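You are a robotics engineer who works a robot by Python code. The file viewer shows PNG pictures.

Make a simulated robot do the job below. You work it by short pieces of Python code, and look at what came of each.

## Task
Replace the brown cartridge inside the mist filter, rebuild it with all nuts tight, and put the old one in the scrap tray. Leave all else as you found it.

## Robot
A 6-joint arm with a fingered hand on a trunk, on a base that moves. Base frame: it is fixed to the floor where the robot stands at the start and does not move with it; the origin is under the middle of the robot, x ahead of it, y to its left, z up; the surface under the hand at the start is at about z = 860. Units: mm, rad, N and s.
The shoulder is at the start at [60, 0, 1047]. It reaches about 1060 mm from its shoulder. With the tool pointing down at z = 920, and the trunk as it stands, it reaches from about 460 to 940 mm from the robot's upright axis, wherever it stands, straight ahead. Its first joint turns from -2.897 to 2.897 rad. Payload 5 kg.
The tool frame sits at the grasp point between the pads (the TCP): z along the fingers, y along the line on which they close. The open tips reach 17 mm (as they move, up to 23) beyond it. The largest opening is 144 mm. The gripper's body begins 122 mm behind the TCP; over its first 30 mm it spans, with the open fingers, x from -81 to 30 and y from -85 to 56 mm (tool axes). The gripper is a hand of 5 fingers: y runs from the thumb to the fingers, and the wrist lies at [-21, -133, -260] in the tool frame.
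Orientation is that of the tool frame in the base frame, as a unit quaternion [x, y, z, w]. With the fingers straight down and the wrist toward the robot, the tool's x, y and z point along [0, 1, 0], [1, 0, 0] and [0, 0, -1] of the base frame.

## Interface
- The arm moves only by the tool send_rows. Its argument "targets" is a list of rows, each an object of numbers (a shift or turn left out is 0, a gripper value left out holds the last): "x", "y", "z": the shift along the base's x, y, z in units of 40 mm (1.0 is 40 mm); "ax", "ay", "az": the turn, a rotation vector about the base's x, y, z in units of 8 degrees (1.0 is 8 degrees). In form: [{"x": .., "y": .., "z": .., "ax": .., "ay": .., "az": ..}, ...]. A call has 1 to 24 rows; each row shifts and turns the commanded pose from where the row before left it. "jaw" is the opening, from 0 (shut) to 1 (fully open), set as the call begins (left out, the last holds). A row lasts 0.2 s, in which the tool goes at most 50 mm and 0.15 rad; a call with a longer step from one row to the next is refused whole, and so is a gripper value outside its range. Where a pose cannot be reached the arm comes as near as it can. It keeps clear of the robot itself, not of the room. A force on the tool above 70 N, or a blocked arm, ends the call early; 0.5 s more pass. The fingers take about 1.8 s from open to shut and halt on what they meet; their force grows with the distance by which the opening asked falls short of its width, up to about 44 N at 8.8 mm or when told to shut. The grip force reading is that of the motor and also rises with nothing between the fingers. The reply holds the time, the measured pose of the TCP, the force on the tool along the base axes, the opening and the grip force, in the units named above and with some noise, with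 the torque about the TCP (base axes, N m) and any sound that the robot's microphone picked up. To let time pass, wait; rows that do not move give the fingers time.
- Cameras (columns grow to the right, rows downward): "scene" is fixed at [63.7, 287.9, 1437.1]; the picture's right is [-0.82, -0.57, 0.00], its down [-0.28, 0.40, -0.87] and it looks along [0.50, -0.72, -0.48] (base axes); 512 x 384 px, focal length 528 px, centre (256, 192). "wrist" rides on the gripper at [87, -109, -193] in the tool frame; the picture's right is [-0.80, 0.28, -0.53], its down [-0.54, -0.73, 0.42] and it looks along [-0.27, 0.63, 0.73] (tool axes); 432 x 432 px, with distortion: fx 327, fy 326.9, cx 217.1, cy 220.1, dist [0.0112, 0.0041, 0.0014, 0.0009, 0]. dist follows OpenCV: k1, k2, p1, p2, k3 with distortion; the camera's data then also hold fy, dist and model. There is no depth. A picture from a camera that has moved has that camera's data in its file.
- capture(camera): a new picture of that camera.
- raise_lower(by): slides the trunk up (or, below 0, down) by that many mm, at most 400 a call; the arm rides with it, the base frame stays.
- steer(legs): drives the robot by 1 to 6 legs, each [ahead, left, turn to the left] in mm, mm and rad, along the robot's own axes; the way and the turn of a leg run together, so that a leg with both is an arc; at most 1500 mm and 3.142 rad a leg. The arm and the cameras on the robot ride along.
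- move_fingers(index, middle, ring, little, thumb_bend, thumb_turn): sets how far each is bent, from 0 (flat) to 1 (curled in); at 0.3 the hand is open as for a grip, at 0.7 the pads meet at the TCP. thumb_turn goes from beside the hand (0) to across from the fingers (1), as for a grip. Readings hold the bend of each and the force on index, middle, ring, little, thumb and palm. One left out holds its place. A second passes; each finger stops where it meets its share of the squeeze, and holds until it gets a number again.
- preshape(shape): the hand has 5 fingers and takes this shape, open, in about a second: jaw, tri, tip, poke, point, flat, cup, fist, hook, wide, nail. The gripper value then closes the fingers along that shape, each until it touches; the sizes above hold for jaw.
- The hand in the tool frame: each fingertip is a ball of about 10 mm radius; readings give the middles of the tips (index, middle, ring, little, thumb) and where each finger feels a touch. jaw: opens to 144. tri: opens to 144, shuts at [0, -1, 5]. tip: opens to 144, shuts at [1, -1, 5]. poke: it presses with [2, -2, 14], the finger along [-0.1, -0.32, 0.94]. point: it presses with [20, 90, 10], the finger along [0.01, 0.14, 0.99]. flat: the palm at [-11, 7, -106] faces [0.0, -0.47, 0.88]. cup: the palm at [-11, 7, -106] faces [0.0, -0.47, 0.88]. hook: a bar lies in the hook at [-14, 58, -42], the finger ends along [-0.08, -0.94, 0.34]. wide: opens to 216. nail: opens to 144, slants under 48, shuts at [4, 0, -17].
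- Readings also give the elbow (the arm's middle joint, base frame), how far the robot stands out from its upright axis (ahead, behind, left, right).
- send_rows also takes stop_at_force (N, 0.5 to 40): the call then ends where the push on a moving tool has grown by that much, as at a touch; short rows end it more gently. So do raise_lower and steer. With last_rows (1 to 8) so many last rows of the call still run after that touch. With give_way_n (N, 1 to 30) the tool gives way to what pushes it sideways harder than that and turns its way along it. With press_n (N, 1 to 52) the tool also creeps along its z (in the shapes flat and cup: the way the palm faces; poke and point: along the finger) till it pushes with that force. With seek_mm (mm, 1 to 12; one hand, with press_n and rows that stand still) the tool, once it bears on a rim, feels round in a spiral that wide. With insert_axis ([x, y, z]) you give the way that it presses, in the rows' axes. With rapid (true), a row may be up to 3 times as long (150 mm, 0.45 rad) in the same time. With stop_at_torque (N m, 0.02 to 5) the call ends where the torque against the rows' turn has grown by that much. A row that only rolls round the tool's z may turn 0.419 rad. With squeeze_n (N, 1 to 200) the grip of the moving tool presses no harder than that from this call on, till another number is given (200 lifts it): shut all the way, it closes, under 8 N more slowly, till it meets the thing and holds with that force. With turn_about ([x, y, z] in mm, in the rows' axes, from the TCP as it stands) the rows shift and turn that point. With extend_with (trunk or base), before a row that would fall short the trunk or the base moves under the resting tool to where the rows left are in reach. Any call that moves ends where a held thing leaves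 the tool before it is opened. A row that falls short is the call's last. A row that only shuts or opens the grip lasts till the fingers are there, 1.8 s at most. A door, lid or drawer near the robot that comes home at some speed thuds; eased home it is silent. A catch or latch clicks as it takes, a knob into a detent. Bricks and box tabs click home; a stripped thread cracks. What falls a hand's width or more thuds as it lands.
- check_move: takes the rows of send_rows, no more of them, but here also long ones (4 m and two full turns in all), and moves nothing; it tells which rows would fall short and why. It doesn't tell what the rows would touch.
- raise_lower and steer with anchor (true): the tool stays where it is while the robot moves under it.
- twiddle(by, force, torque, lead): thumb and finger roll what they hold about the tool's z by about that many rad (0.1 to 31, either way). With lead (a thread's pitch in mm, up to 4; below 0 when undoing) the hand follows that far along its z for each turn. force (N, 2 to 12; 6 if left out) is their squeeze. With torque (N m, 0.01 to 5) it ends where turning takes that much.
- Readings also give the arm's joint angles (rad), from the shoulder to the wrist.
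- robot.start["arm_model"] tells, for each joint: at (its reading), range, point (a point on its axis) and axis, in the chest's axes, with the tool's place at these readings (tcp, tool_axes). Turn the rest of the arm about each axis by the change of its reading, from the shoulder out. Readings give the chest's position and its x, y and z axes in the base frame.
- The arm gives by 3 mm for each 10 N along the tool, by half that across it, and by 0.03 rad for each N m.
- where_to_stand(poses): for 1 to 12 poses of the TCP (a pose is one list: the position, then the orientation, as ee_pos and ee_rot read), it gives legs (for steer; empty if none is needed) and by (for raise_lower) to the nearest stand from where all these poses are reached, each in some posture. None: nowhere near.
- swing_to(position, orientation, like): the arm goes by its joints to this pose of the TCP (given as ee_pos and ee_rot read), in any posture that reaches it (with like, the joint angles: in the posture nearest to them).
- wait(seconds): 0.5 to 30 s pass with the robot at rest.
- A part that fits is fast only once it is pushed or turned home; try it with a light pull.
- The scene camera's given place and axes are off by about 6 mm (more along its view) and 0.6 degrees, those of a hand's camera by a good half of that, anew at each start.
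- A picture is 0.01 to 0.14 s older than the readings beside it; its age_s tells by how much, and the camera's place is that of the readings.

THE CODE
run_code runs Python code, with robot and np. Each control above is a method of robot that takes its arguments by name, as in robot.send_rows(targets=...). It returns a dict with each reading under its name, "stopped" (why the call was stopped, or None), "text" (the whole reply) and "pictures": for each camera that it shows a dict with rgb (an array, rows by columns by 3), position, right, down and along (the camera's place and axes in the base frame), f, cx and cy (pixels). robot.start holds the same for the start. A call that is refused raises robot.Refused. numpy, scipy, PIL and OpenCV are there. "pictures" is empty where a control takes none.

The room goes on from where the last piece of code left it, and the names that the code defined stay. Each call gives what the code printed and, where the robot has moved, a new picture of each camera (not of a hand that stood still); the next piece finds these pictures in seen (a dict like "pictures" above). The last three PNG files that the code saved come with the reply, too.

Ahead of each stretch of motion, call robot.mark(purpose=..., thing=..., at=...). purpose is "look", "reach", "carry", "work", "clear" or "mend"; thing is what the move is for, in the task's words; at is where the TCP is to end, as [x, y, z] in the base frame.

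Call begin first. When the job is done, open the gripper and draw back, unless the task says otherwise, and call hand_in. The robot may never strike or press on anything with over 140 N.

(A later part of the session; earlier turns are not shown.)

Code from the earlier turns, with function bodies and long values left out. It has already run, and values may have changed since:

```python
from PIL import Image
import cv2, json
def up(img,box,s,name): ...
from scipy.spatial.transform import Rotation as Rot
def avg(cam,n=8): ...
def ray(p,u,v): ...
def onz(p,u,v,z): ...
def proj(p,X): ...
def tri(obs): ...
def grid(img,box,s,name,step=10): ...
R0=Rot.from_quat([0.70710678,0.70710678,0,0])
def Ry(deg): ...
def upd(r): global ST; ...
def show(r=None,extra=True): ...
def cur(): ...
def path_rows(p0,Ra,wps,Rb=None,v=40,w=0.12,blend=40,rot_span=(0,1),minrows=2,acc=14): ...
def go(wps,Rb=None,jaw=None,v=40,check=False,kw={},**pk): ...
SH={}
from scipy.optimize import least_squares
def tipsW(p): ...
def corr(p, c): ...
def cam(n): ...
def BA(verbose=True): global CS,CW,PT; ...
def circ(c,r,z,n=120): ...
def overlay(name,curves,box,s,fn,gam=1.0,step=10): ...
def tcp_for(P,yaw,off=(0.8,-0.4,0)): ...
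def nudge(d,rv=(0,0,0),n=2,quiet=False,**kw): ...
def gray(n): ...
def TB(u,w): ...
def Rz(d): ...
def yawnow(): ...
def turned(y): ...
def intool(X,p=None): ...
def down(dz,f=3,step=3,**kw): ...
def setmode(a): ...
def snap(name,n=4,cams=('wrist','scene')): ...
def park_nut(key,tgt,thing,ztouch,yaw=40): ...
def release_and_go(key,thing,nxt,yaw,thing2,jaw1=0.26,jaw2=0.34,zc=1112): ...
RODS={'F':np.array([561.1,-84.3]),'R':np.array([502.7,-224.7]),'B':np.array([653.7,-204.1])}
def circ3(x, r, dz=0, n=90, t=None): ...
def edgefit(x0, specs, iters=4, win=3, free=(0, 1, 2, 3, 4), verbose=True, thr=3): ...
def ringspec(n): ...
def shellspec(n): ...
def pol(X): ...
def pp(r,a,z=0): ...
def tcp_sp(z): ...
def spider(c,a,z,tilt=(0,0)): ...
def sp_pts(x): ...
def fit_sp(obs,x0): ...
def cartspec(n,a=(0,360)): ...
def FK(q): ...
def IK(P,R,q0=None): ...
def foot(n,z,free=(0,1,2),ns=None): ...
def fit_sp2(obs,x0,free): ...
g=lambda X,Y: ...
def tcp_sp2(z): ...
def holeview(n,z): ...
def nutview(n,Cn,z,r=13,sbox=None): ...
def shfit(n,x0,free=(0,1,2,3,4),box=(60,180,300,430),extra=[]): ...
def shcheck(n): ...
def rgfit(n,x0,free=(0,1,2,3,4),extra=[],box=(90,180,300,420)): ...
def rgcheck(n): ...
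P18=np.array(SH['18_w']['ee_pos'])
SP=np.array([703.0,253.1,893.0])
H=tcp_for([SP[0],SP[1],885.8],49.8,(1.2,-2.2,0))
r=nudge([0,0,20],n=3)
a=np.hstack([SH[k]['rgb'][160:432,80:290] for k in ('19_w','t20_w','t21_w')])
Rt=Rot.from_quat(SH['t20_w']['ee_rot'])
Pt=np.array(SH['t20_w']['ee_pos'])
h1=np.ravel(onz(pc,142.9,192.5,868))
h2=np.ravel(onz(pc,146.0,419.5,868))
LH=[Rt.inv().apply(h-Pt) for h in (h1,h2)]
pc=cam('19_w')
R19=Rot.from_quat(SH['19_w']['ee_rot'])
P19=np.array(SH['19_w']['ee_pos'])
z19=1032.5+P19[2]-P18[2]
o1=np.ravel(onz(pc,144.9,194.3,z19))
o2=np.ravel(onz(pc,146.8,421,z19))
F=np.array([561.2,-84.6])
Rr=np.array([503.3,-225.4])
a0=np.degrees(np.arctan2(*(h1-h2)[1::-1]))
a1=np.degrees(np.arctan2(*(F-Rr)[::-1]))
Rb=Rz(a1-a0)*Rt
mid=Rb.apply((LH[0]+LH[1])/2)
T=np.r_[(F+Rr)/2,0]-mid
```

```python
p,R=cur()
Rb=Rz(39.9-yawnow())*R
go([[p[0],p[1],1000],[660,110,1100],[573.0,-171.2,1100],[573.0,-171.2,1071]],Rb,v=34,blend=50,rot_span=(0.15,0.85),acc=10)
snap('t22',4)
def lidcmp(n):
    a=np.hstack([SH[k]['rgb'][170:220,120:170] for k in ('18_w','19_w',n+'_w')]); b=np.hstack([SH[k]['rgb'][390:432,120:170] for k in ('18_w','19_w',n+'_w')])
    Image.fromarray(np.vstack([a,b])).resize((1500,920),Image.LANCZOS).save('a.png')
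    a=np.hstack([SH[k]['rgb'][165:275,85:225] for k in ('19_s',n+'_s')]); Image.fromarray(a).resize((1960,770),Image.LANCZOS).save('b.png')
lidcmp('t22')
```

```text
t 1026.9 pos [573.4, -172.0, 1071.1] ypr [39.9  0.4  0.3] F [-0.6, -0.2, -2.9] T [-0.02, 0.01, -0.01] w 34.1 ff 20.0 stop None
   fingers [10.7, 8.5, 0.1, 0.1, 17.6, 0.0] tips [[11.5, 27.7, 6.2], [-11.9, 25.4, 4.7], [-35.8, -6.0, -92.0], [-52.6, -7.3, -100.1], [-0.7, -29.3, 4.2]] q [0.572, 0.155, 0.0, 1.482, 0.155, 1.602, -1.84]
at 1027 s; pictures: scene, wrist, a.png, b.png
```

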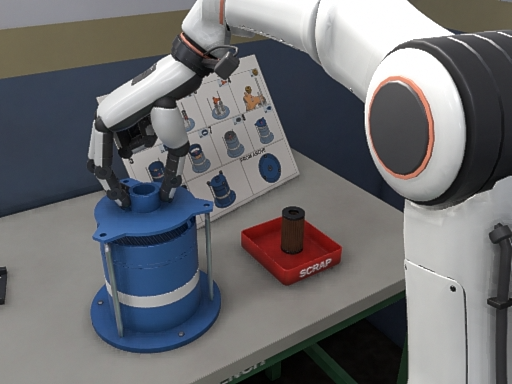

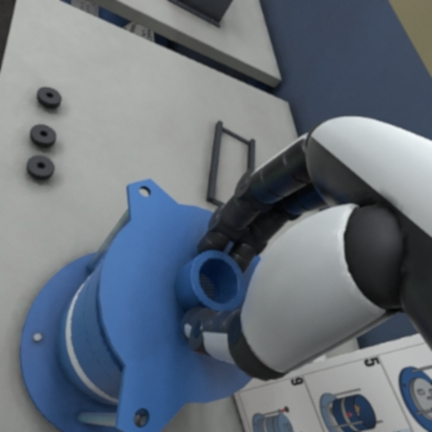

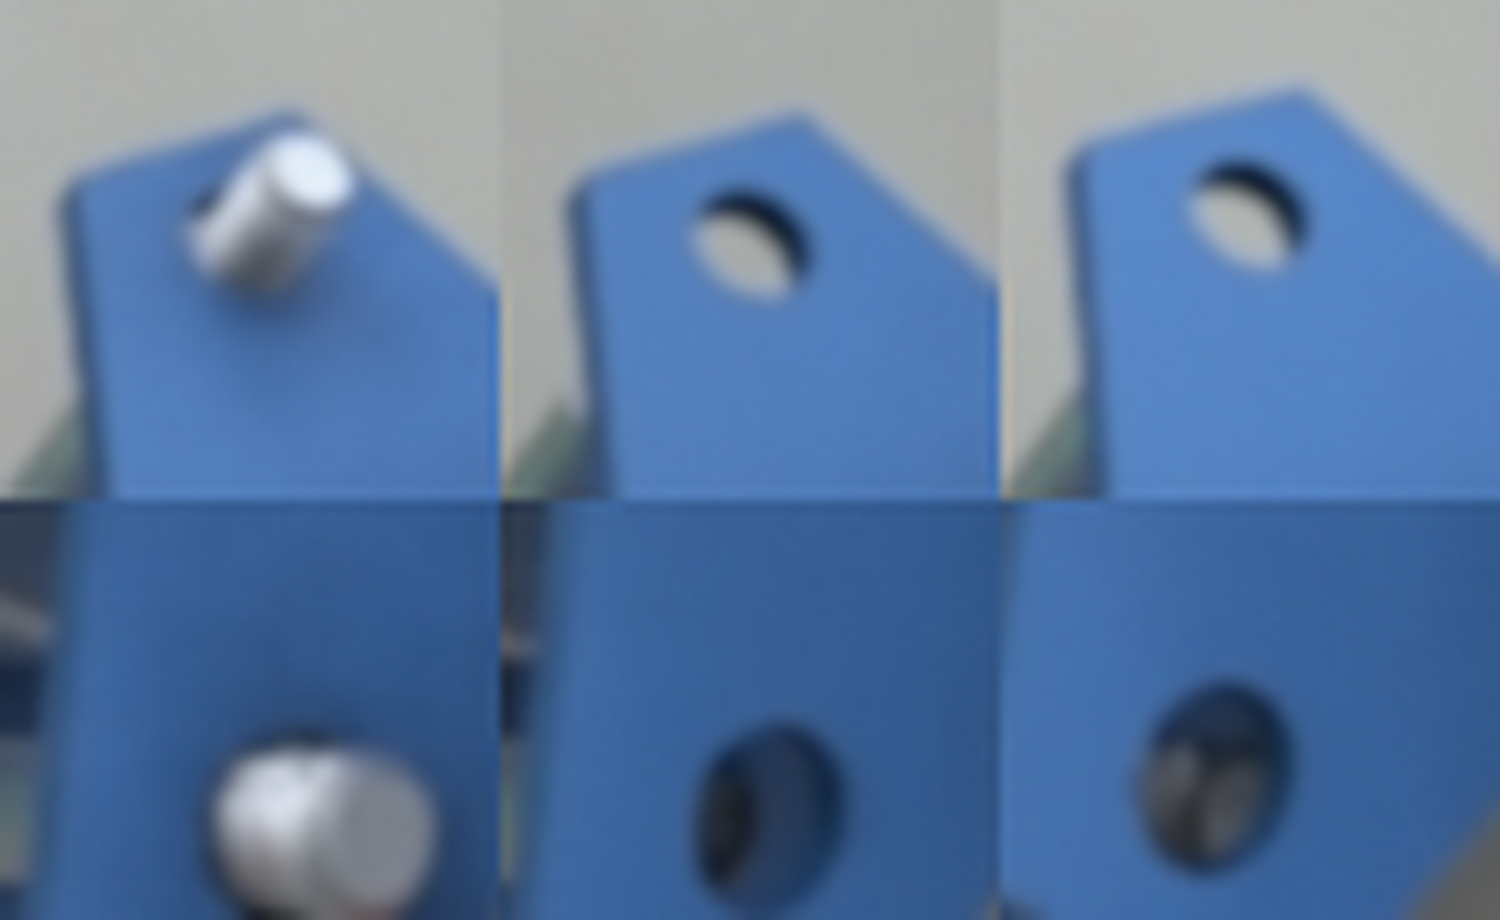

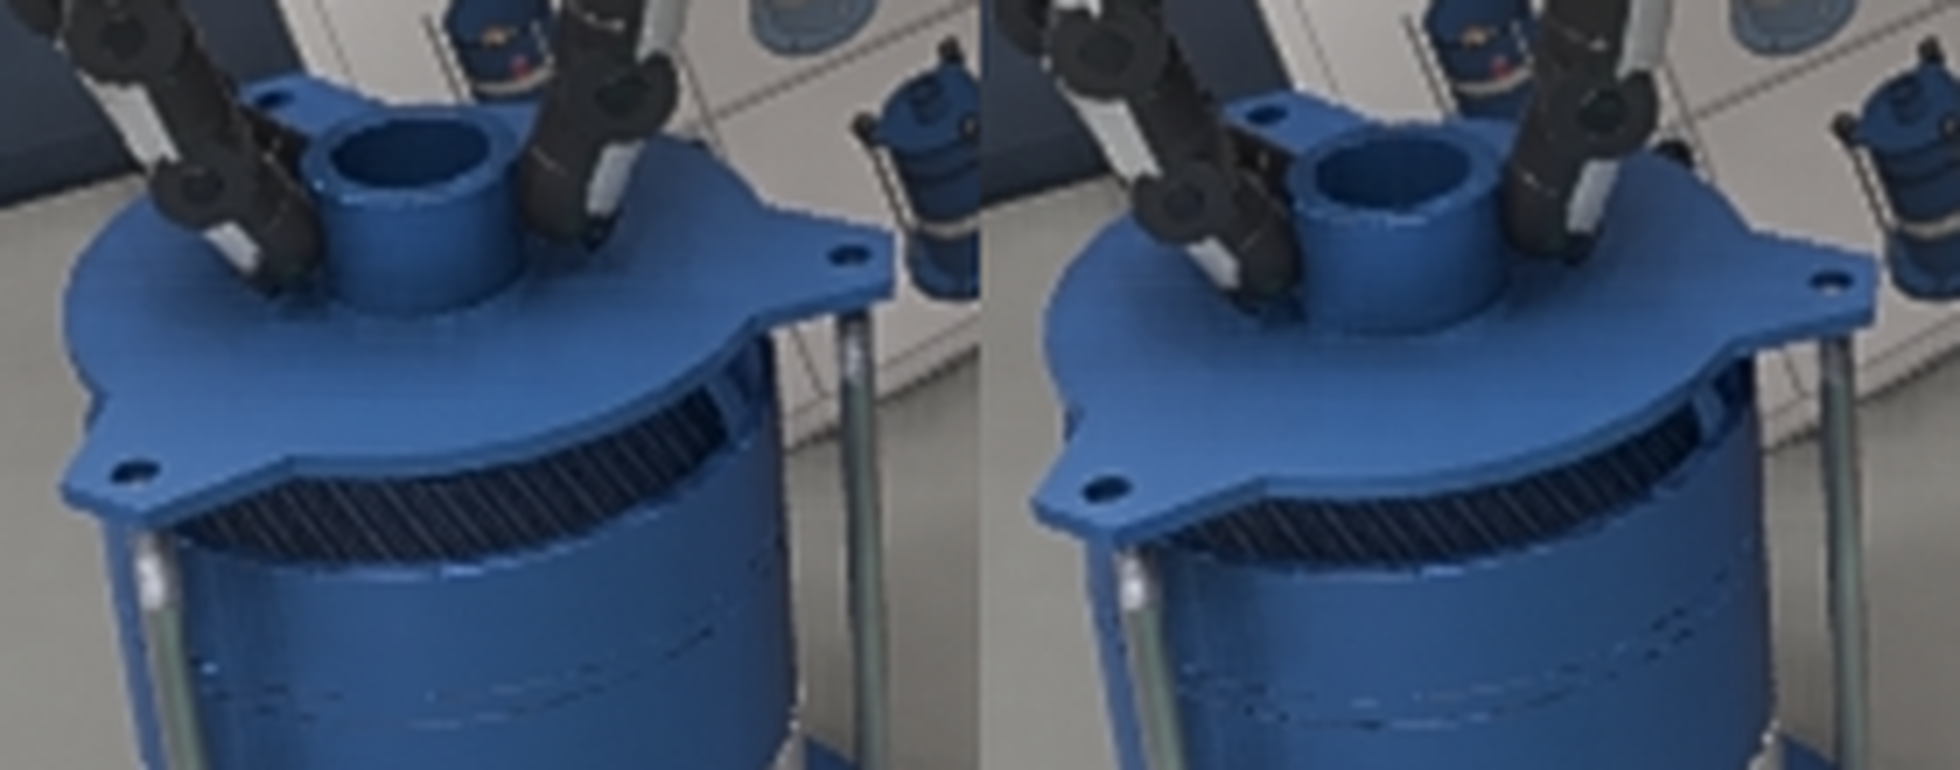

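```python
def zoomset(items,fn,s=20,h=10):
    ims=[]
    for n,u,v in items:
        u,v=int(round(u)),int(round(v)); img=np.pad(SH[n]['rgb'],((h+2,h+2),(h+2,h+2),(0,0)))
        c=img[v+2:v+2*h+3,u+2:u+2*h+3]; c=(255*(c/255.)**0.7).astype(np.uint8)
        im=np.array(Image.fromarray(c).resize(((2*h+1)*s,(2*h+1)*s),Image.BICUBIC))
        for k in range(-h,h+1,2):
            for j in range(-h,h+1,2): cv2.circle(im,(int((k+h+.5)*s),int((j+h+.5)*s)),3 if k==0 and j==0 else 1,(255,255,0),-1)
        cv2.putText(im,f'{n} {u},{v}',(4,16),0,0.55,(255,0,0),2); ims.append(im)
    while len(ims)%5: ims.append(np.zeros_like(ims[0]))
    Image.fromarray(np.vstack([np.hstack(ims[i:i+5]) for i in range(0,len(ims),5)])).save(fn)
zoomset([('t22_s',102,234),('t22_s',206,204),('t22_s',126,181),('t22_w',144,191),('t22_w',141,418),
         ('19_s',104,232),('19_s',206,201),('19_s',124,179),('19_w',145,194),('19_w',147,421),
         ('t12_s',106,239),('t12_s',206,208),('t12_s',124,186),('18_w',150,187),('18_w',157,422)],'a.png',s=18)
```

```text
at 1027 s; pictures: a.png
```

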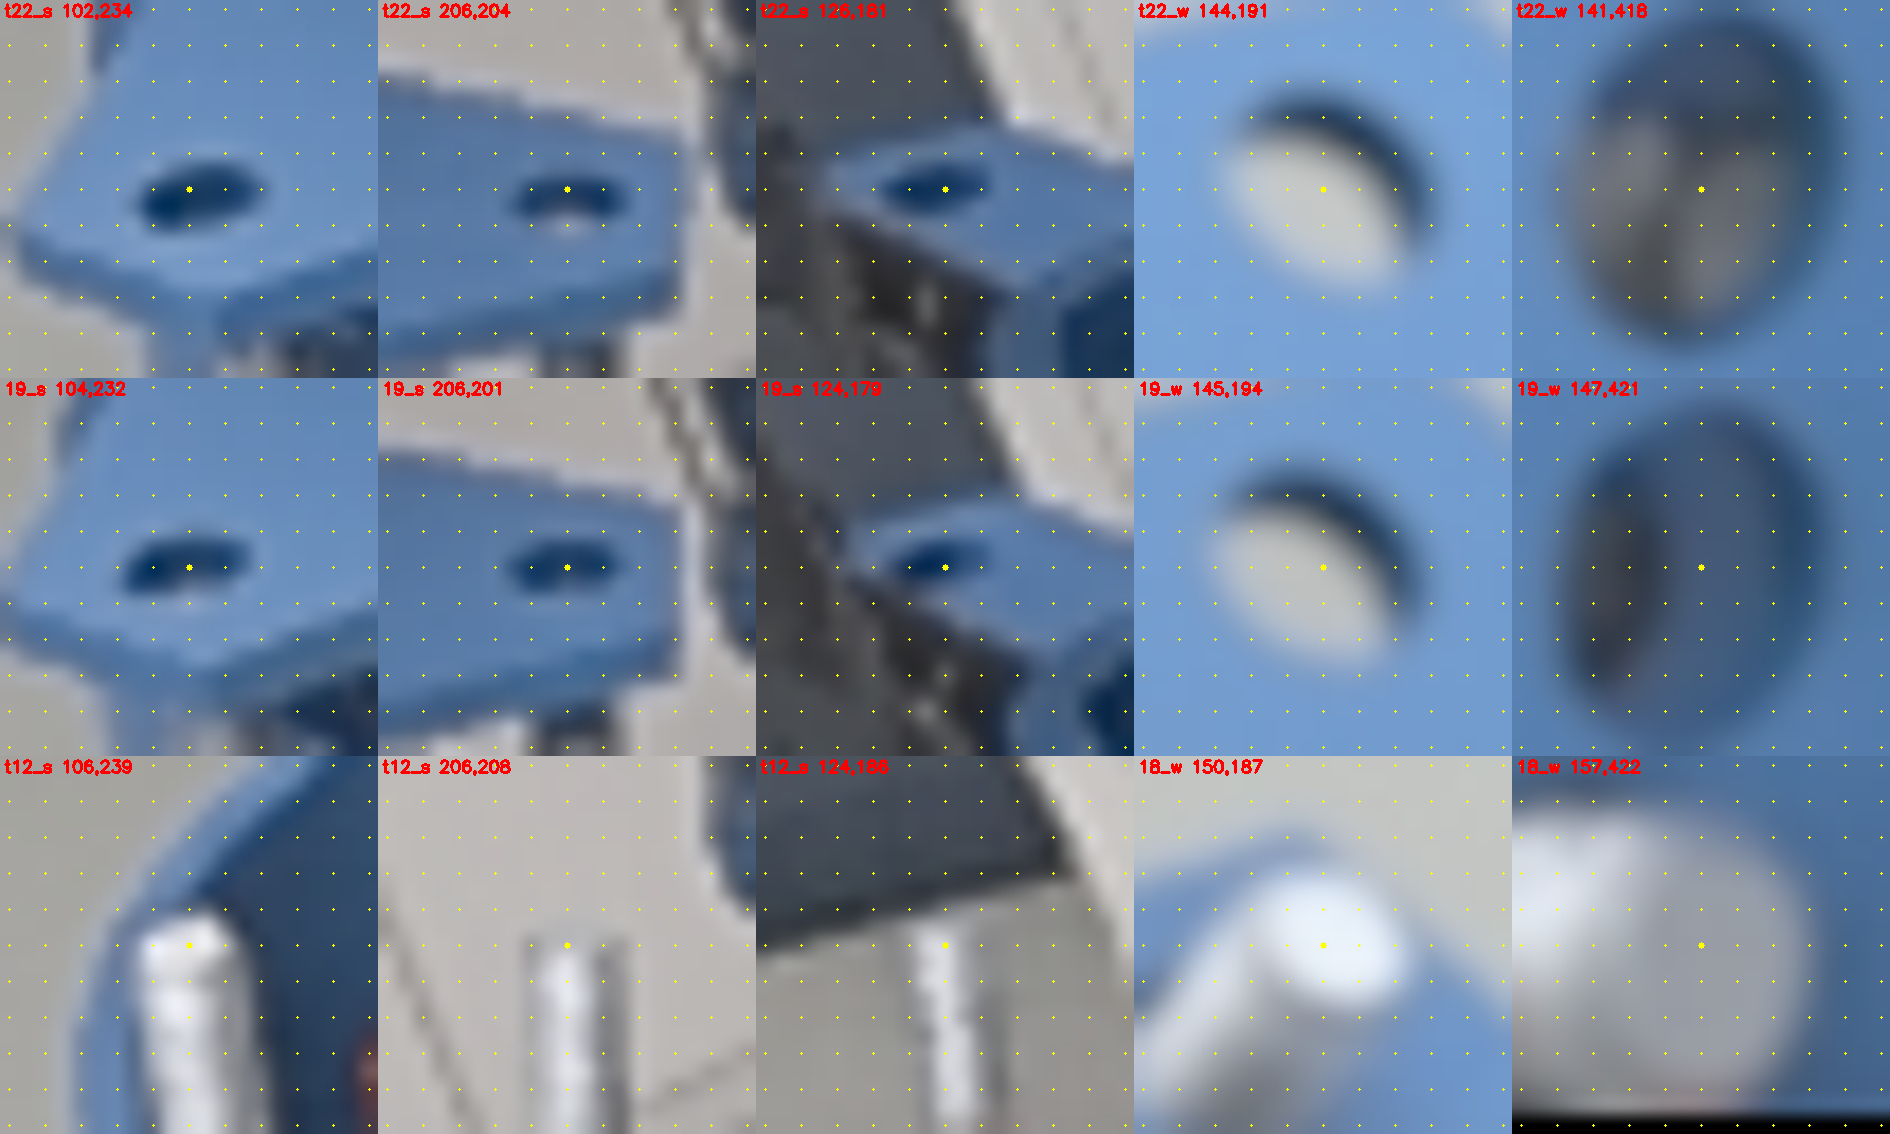

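```python
def tripts(v,r=88):
    a=np.radians(np.array([97.7,217.7,-22.3])+v[3]); P=np.stack([r*np.cos(a),r*np.sin(a),0*a],1)
    return Rot.from_rotvec(np.radians([v[4],v[5],0])).apply(P)+v[:3]
def trifit(obs,z0,r=88):
    def res(v):
        P=tripts(v,r); return np.concatenate([proj(cam(n),P[i:i+1])[0]-np.array(uv) for n,i,uv in obs]+[v[4:6]*0.1])
    s=least_squares(res,[573,-172,z0,0,0,0]); print(np.round(s.x,2).tolist(),'res',np.round(s.fun,2).tolist()); print(np.round(tripts(s.x,r),1).tolist()); return s.x
for r_ in (88,87):
    print('r',r_)
    vr=trifit([('t12_s',0,(105.9,238.4)),('t12_s',1,(206.5,207.7)),('t12_s',2,(124.2,184.9)),('18_w',0,(150.7,186.7)),('18_w',1,(157,423.1))],1043,r_)
    v19=trifit([('19_s',0,(103.85,232.1)),('19_s',1,(205.9,201.1)),('19_s',2,(123.8,178.85)),('19_w',0,(144.55,193.95)),('19_w',1,(146.7,421.3))],1058,r_)
    v22=trifit([('t22_s',0,(102.6,234.45)),('t22_s',1,(206.05,204.8)),('t22_s',2,(125.45,181.1)),('t22_w',0,(144.2,191.2)),('t22_w',1,(140.9,417.6))],1054,r_)
```

```text
r 88
[572.23, -171.04, 1043.48, -0.09, -0.03, -0.33] res [-0.66, 0.49, -0.21, 0.13, -0.09, 0.01, 0.1, -0.29, 0.05, 0.52, -0.0, -0.03]
[[560.6, -83.8, 1043.4], [502.5, -224.7, 1043.1], [653.6, -204.6, 1044.0]]
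[572.7, -171.72, 1054.24, -0.52, -0.13, 0.09] res [0.09, -0.41, 0.1, -0.03, 0.08, -0.01, -0.19, 0.27, -0.0, -0.28, -0.01, 0.01]
[[561.7, -84.4, 1054.1], [502.6, -224.9, 1054.5], [653.8, -205.8, 1054.2]]
[571.76, -170.5, 1050.61, -2.06, 0.19, 0.11] res [0.06, -0.61, -0.05, -0.08, 0.01, -0.0, -0.27, 0.42, -0.07, -0.31, 0.02, 0.01]
[[563.1, -82.9, 1050.9], [500.2, -221.8, 1050.6], [651.9, -206.8, 1050.3]]
r 87
[571.17, -170.94, 1044.42, 0.11, 0.23, -0.48] res [0.39, -0.35, -0.39, -0.03, 0.31, -0.03, -0.16, 0.15, -0.01, -0.23, 0.02, -0.05]
[[559.3, -84.8, 1044.7], [502.4, -224.3, 1043.6], [651.7, -203.8, 1045.0]]
[571.7, -171.61, 1055.12, -0.33, 0.13, -0.06] res [1.1, -1.24, -0.1, -0.16, 0.46, -0.06, -0.45, 0.77, -0.07, -1.08, 0.01, -0.01]
[[560.5, -85.3, 1055.3], [502.6, -224.4, 1054.9], [652.0, -205.1, 1055.1]]
[570.79, -170.4, 1051.46, -1.87, 0.48, -0.08] res [1.09, -1.44, -0.26, -0.18, 0.35, -0.04, -0.54, 0.91, -0.11, -1.08, 0.05, -0.01]
[[561.9, -83.9, 1052.2], [500.3, -221.3, 1050.9], [650.2, -206.0, 1051.3]]
at 1027 s; pictures: none, as the robot has not moved
```

```python
p,R=cur(); ta=np.array([571.8,-170.5,p[2]])-p
r=nudge([0.3,-0.3,0],rv=(0,0,1.9),n=2,turn_about=[float(a) for a in ta])
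snap('t23',4)
zoomset([('t23_s',104,234),('t23_s',206,204),('t23_s',124,181),('t23_w',144,191),('t23_w',141,418)],'a.png',s=18)
lidcmp2=np.hstack([SH[k]['rgb'][165:275,85:225] for k in ('t22_s','t23_s')]); Image.fromarray(lidcmp2).resize((1960,770),Image.LANCZOS).save('b.png')
```

```text
t 1027.8 pos [573.4, -171.6, 1071.1] ypr [41.7  0.5  0.2] F [0.0, 0.4, -3.2] T [-0.02, -0.02, 0.01] w 34.1 ff 19.9 stop None
   fingers [10.6, 8.3, 0.0, 0.1, 17.6, 0.0] tips [[11.5, 27.7, 6.2], [-11.9, 25.4, 4.7], [-35.8, -6.0, -92.0], [-52.6, -7.3, -100.1], [-0.7, -29.3, 4.2]] q [0.572, 0.168, 0.0, 1.466, 0.145, 1.632, -1.876]
at 1028 s; pictures: scene, wrist, a.png, b.png
```

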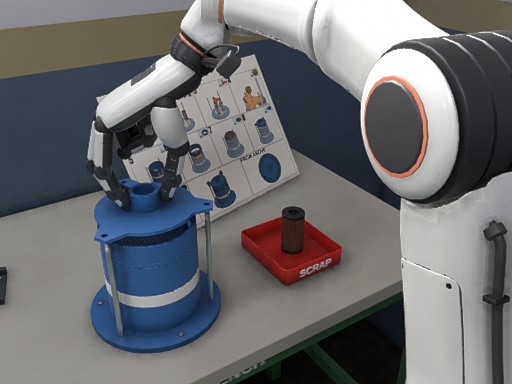

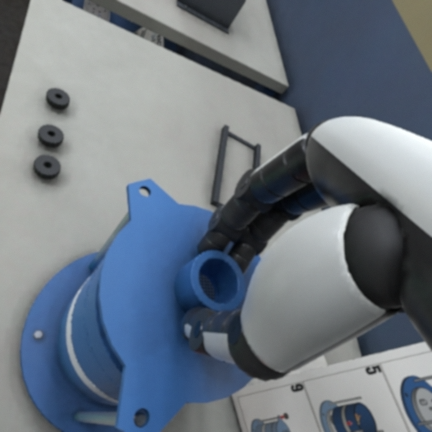

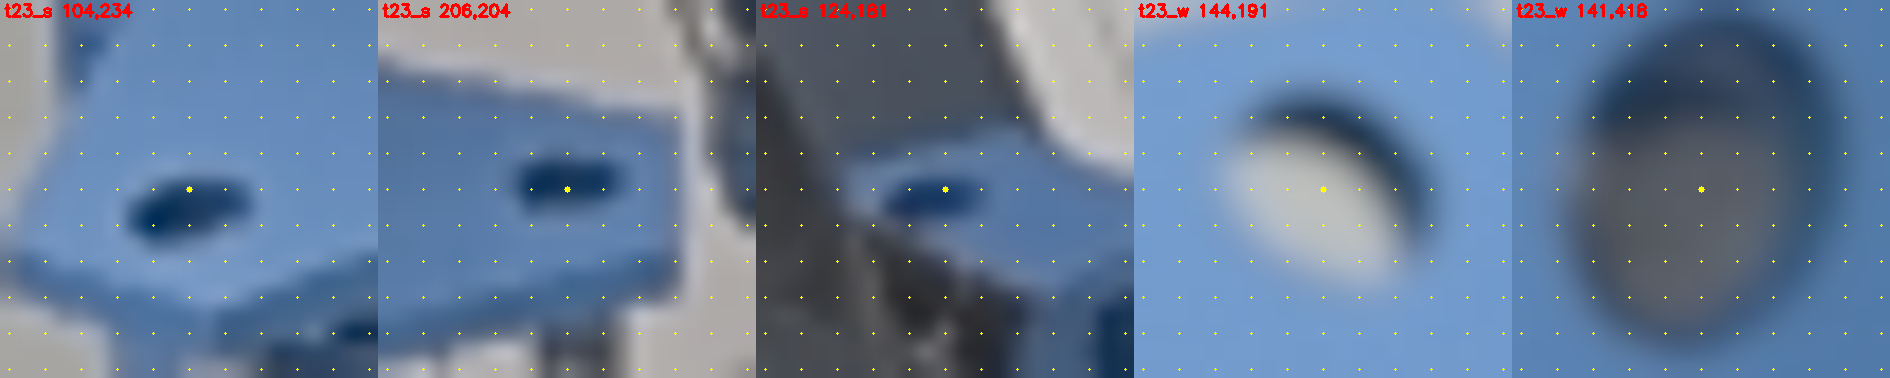

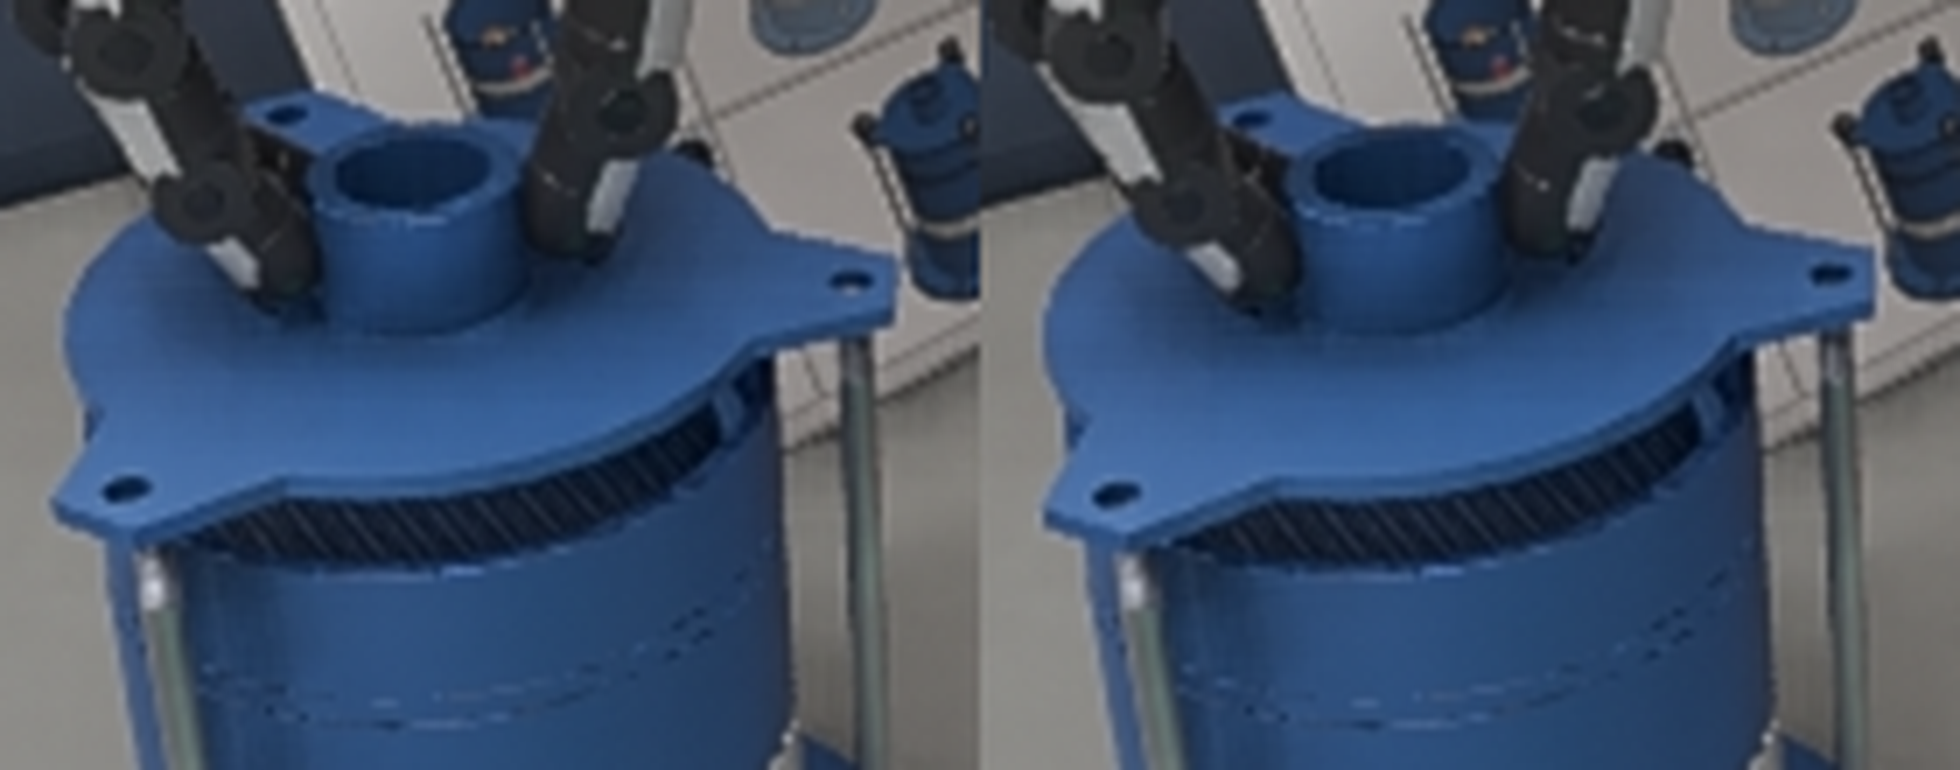

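```python
vr=trifit([('t12_s',0,(105.9,238.4)),('t12_s',1,(206.5,207.7)),('t12_s',2,(124.2,184.9)),('18_w',0,(150.7,186.7)),('18_w',1,(157,423.1))],1043)
v23=trifit([('t23_s',0,(104.05,235.1)),('t23_s',1,(206.05,203.6)),('t23_s',2,(123.2,181.5)),('t23_w',0,(144.2,191.2)),('t23_w',1,(141.0,417.7))],1051)
e=tripts(vr)[:,:2]-tripts(v23)[:,:2]; print(e)
if np.abs(e).max()<1.5:
    m=e.mean(0)*0.5
    r=robot.send_rows(targets=[dict(x=float(m[0]/40),y=float(m[1]/40),z=-1/40)]+[dict(z=-2.2/40)]*11,stop_at_force=4); upd(r); show(r)
    snap('t24',3)
    a=np.hstack([SH[k]['rgb'][165:275,85:225] for k in ('18_s','t24_s')]); Image.fromarray(a).resize((1960,770),Image.LANCZOS).save('b.png')
```

```text
[572.23, -171.04, 1043.48, -0.09, -0.03, -0.33] res [-0.66, 0.49, -0.21, 0.13, -0.09, 0.01, 0.1, -0.29, 0.05, 0.52, -0.0, -0.03]
[[560.6, -83.8, 1043.4], [502.5, -224.7, 1043.1], [653.6, -204.6, 1044.0]]
[571.56, -169.44, 1051.1, -0.29, -0.11, 0.18] res [-0.34, -0.35, -0.33, 0.02, 0.14, -0.02, -0.27, 0.21, -0.0, 0.03, -0.01, 0.02]
[[560.2, -82.2, 1051.0], [501.7, -222.9, 1051.4], [652.8, -203.2, 1050.9]]
[[ 0.4 -1.6]
 [ 0.9 -1.9]
 [ 0.8 -1.3]]
at 1028 s; pictures: none, as the robot has not moved
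```

```python
r=nudge([0.4,-0.8,-1.5],n=2,stop_at_force=3)
snap('t24',4)
zoomset([('t24_s',105,235),('t24_s',206,204),('t24_s',124,182),('t24_w',144,191),('t24_w',141,418)],'a.png',s=18)
```

```text
t 1028.5 pos [574.1, -172.2, 1069.0] ypr [41.7  0.5  0.2] F [0.3, 0.3, -3.0] T [-0.01, -0.02, 0.04] w 34.1 ff 19.8 stop None
   fingers [10.7, 8.4, 0.0, 0.1, 17.6, 0.1] tips [[11.5, 27.7, 6.2], [-11.9, 25.4, 4.7], [-35.8, -6.0, -92.0], [-52.6, -7.3, -100.1], [-0.7, -29.3, 4.2]] q [0.572, 0.173, 0.0, 1.466, 0.147, 1.628, -1.876]
at 1029 s; pictures: scene, wrist, a.png
```

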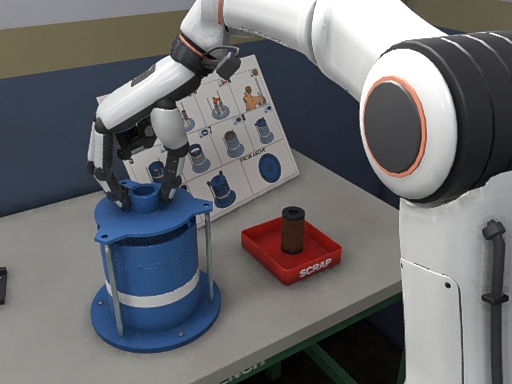

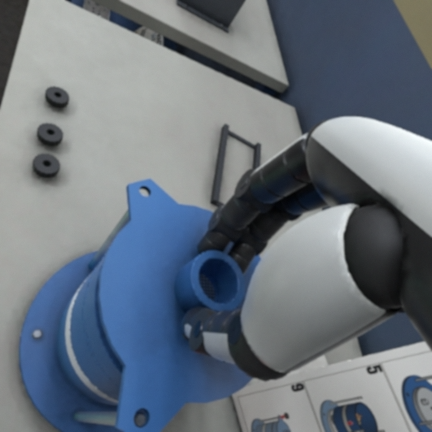

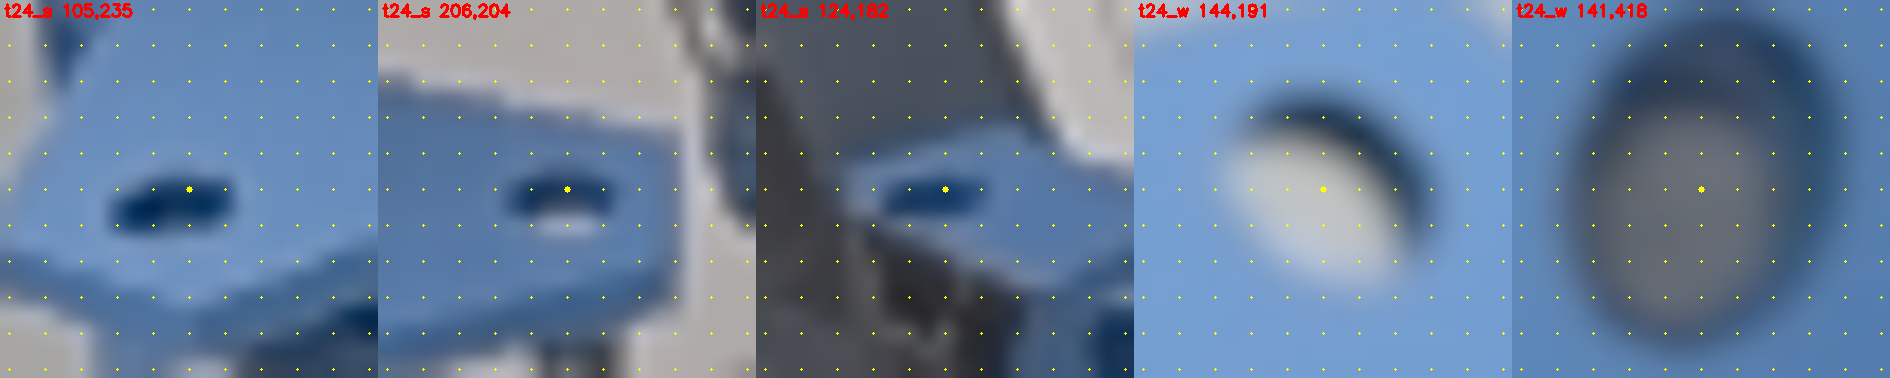

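```python
v24=trifit([('t24_s',0,(104.1,236.0)),('t24_s',1,(205.7,204.7)),('t24_s',2,(123.2,182.4)),('t24_w',0,(144.2,191.2)),('t24_w',1,(141.0,417.7))],1049)
e=tripts(vr)[:,:2]-tripts(v24)[:,:2]; print(e)
r=robot.send_rows(targets=[dict(x=-0.2/40,y=-0.6/40,z=-0.5/40)]+[dict(z=-2.2/40)]*10,stop_at_force=4); upd(r); show(r)
snap('t25',3)
a=np.hstack([SH[k]['rgb'][165:275,85:225] for k in ('18_s','t25_s')]); Image.fromarray(a).resize((1960,770),Image.LANCZOS).save('b.png')
```

```text
[572.74, -170.61, 1048.63, -0.18, 0.16, 0.01] res [-0.01, -0.57, -0.02, 0.03, 0.24, -0.03, -0.33, 0.34, 0.05, -0.31, 0.02, 0.0]
[[561.2, -83.4, 1048.9], [502.9, -224.2, 1048.5], [654.1, -204.3, 1048.5]]
[[-0.7 -0.5]
 [-0.4 -0.6]
 [-0.5 -0.3]]
t 1029.9 pos [573.3, -171.9, 1067.0] ypr [41.7  0.3  0.2] F [0.0, -1.0, -0.8] T [-0.01, -0.06, -0.05] w 34.5 ff 20.2 stop stopped in row 5: the force on the tool changed by as much as was asked; the commanded pose now lies on the row's line, as far along as the tool got
   fingers [10.8, 8.3, 0.1, 0.0, 18.7, 0.1] tips [[13.9, 26.6, 4.5], [-11.9, 25.4, 4.7], [-35.8, -6.0, -92.0], [-52.6, -7.3, -100.1], [-0.7, -30.3, 4.0]] q [0.574, 0.169, 0.0, 1.475, 0.154, 1.62, -1.878]
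at 1030 s; pictures: scene, wrist, b.png
```

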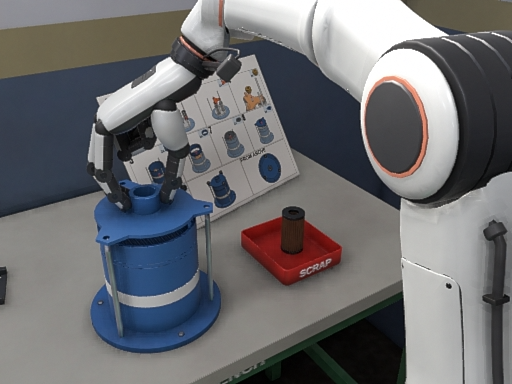

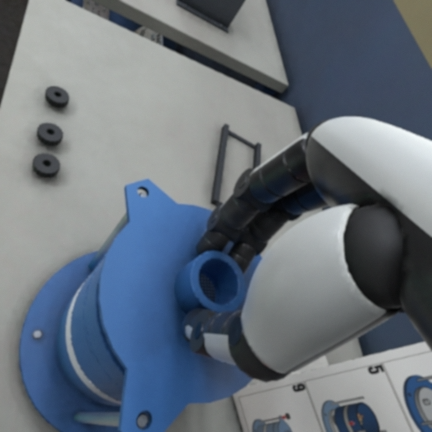

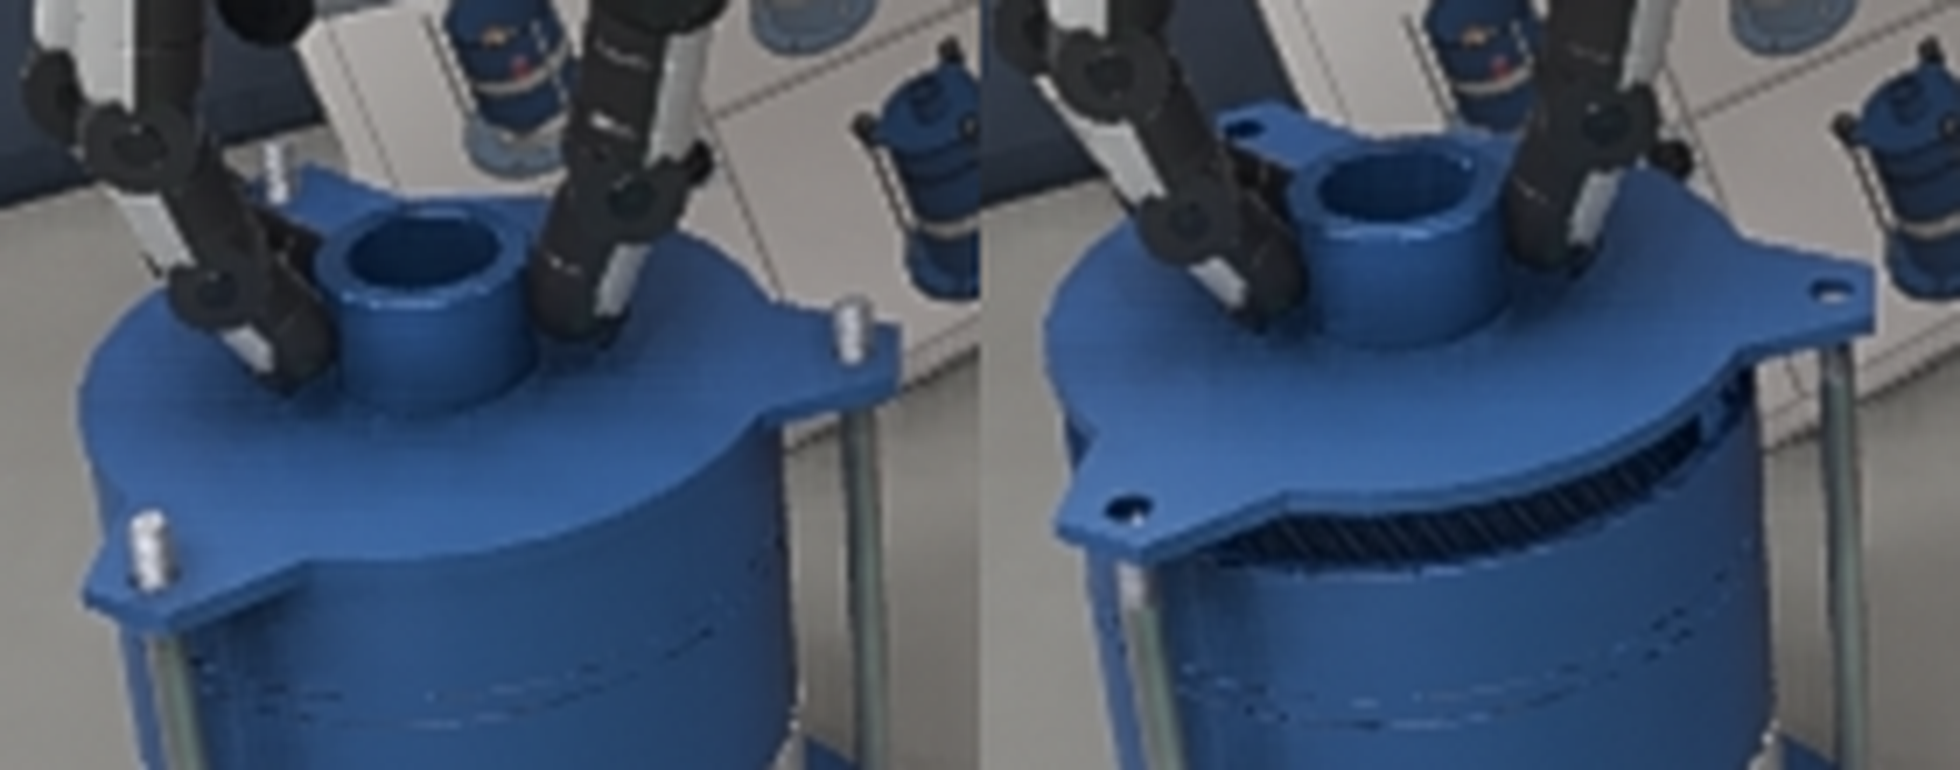

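```python
snap('t25',5)
zoomset([('t25_s',106,237),('t25_s',206,206),('t25_s',122,183),('t25_w',143,192),('t25_w',144,420)],'a.png',s=18)
```

```text
at 1030 s; pictures: a.png
```

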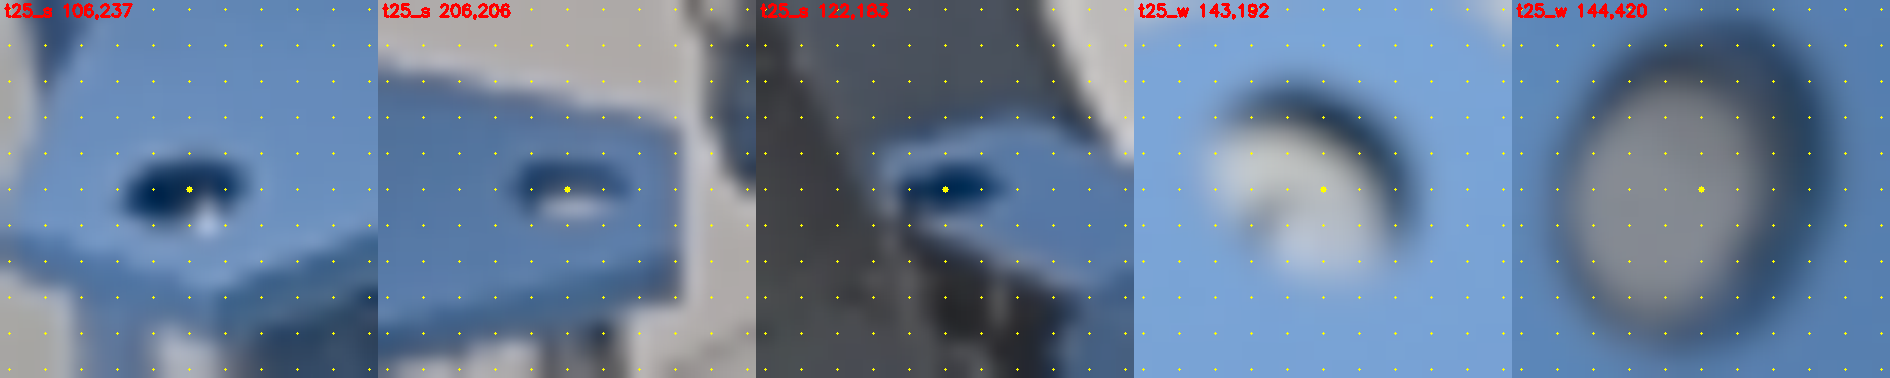

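```python
v25=trifit([('t25_s',0,(105.8,237.2)),('t25_s',1,(206.2,205.95)),('t25_s',2,(122.1,182.9)),('t25_w',0,(142.35,191.5)),('t25_w',1,(143.4,419.8))],1047)
print(tripts(vr)[:,:2]-tripts(v25)[:,:2])
pc=cam('t25_w')
print('tips seen',np.ravel(onz(pc,144.0,196.5,1043.5)),np.ravel(onz(pc,141.5,420.9,1043.5)))
for z in (1046.5,1048): print('holes',z,np.ravel(onz(pc,142.35,191.5,z)),np.ravel(onz(pc,143.4,419.8,z)))
cv=[circ(P,4,1043.4,30) for P in tripts(vr)[:2]]+[circ(P,5.1,P[2],30) for P in tripts(v25)[:2]]
overlay('t25_w',cv,(128,178,158,208),30,'a.png',gam=1.0,step=5)
overlay('t25_w',cv,(128,402,158,432),30,'b.png',gam=0.7,step=5)
```

```text
[572.22, -170.47, 1047.22, 1.15, 0.54, -1.04] res [-0.19, -0.53, -0.2, 0.01, 0.28, -0.02, -0.35, 0.32, 0.04, -0.19, 0.05, -0.1]
[[558.7, -83.5, 1047.8], [503.7, -225.7, 1045.5], [654.3, -202.2, 1048.4]]
[[ 1.9 -0.3]
 [-1.2  0.9]
 [-0.7 -2.3]]
tips seen [ 561.3  -85.8 1043.5] [ 503.1 -226.1 1043.5]
holes 1046.5 [ 559.8  -82.7 1046.5] [ 503.3 -225.5 1046.5]
holes 1048 [ 558.9  -83.4 1048. ] [ 502.8 -225.2 1048. ]
at 1030 s; pictures: a.png, b.png
```

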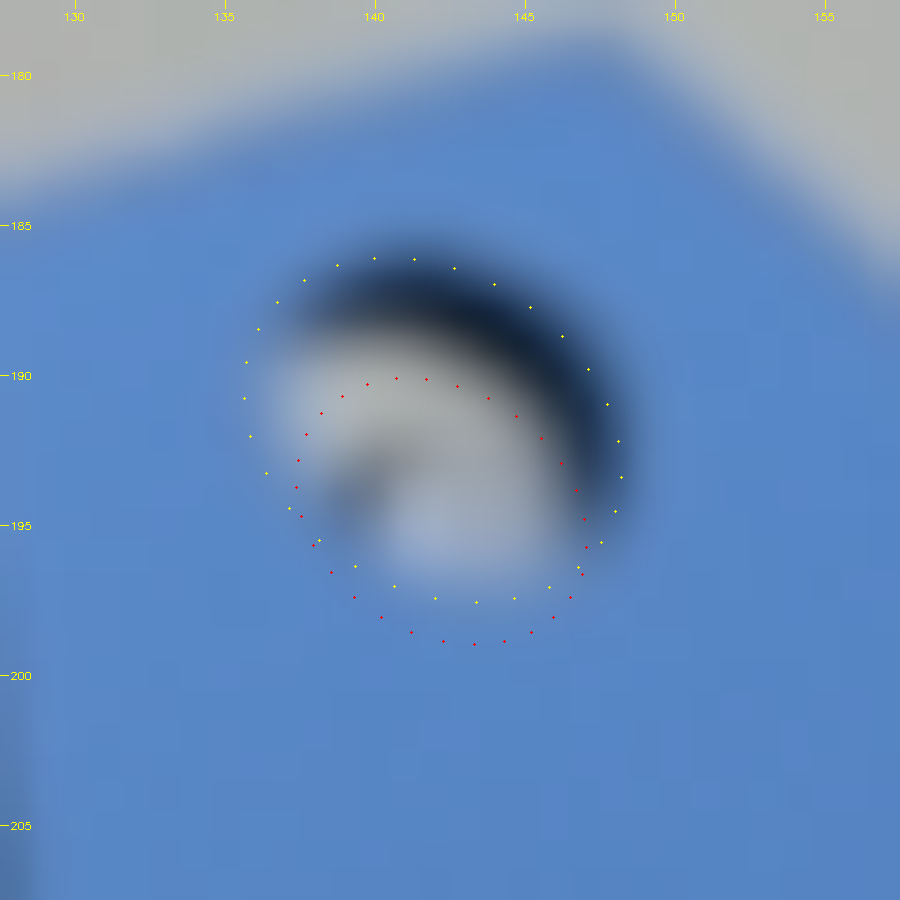

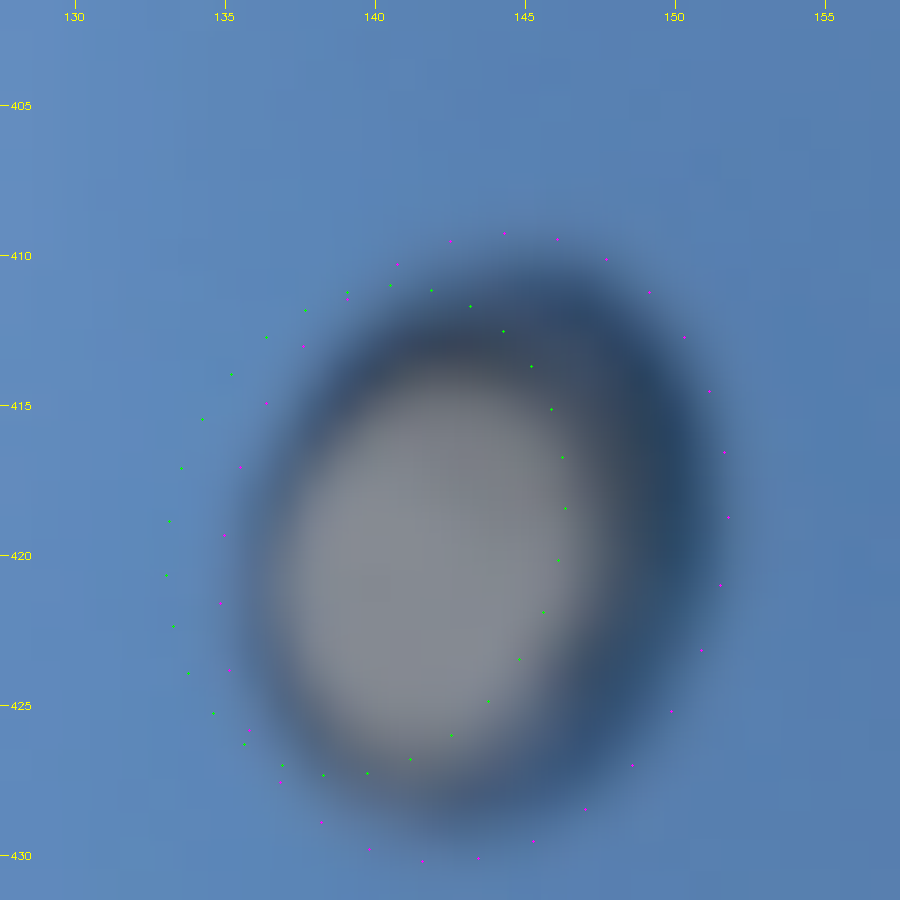

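```python
p,R=cur(); ta=np.array([503.0,-225.4,p[2]])-p
r=nudge([0,0,0.3],rv=(0,0,-1.0),n=2,turn_about=[float(a) for a in ta])
snap('t26',5)
zoomset([('t26_s',106,237),('t26_s',206,206),('t26_s',123,183),('t26_w',143,192),('t26_w',144,420)],'a.png',s=18)
```

```text
t 1030.6 pos [575.3, -173.5, 1065.6] ypr [40.7  0.1  0. ] F [-0.6, 0.6, -3.2] T [0.03, 0.0, -0.03] w 34.2 ff 19.9 stop None
   fingers [11.0, 7.8, 0.0, 0.0, 17.9, 0.0] tips [[13.9, 26.6, 4.5], [-11.9, 25.4, 4.7], [-35.8, -6.0, -92.0], [-52.6, -7.3, -100.1], [-0.2, -28.8, 4.5]] q [0.574, 0.166, 0.0, 1.48, 0.159, 1.6, -1.862]
at 1031 s; pictures: scene, wrist, a.png
```

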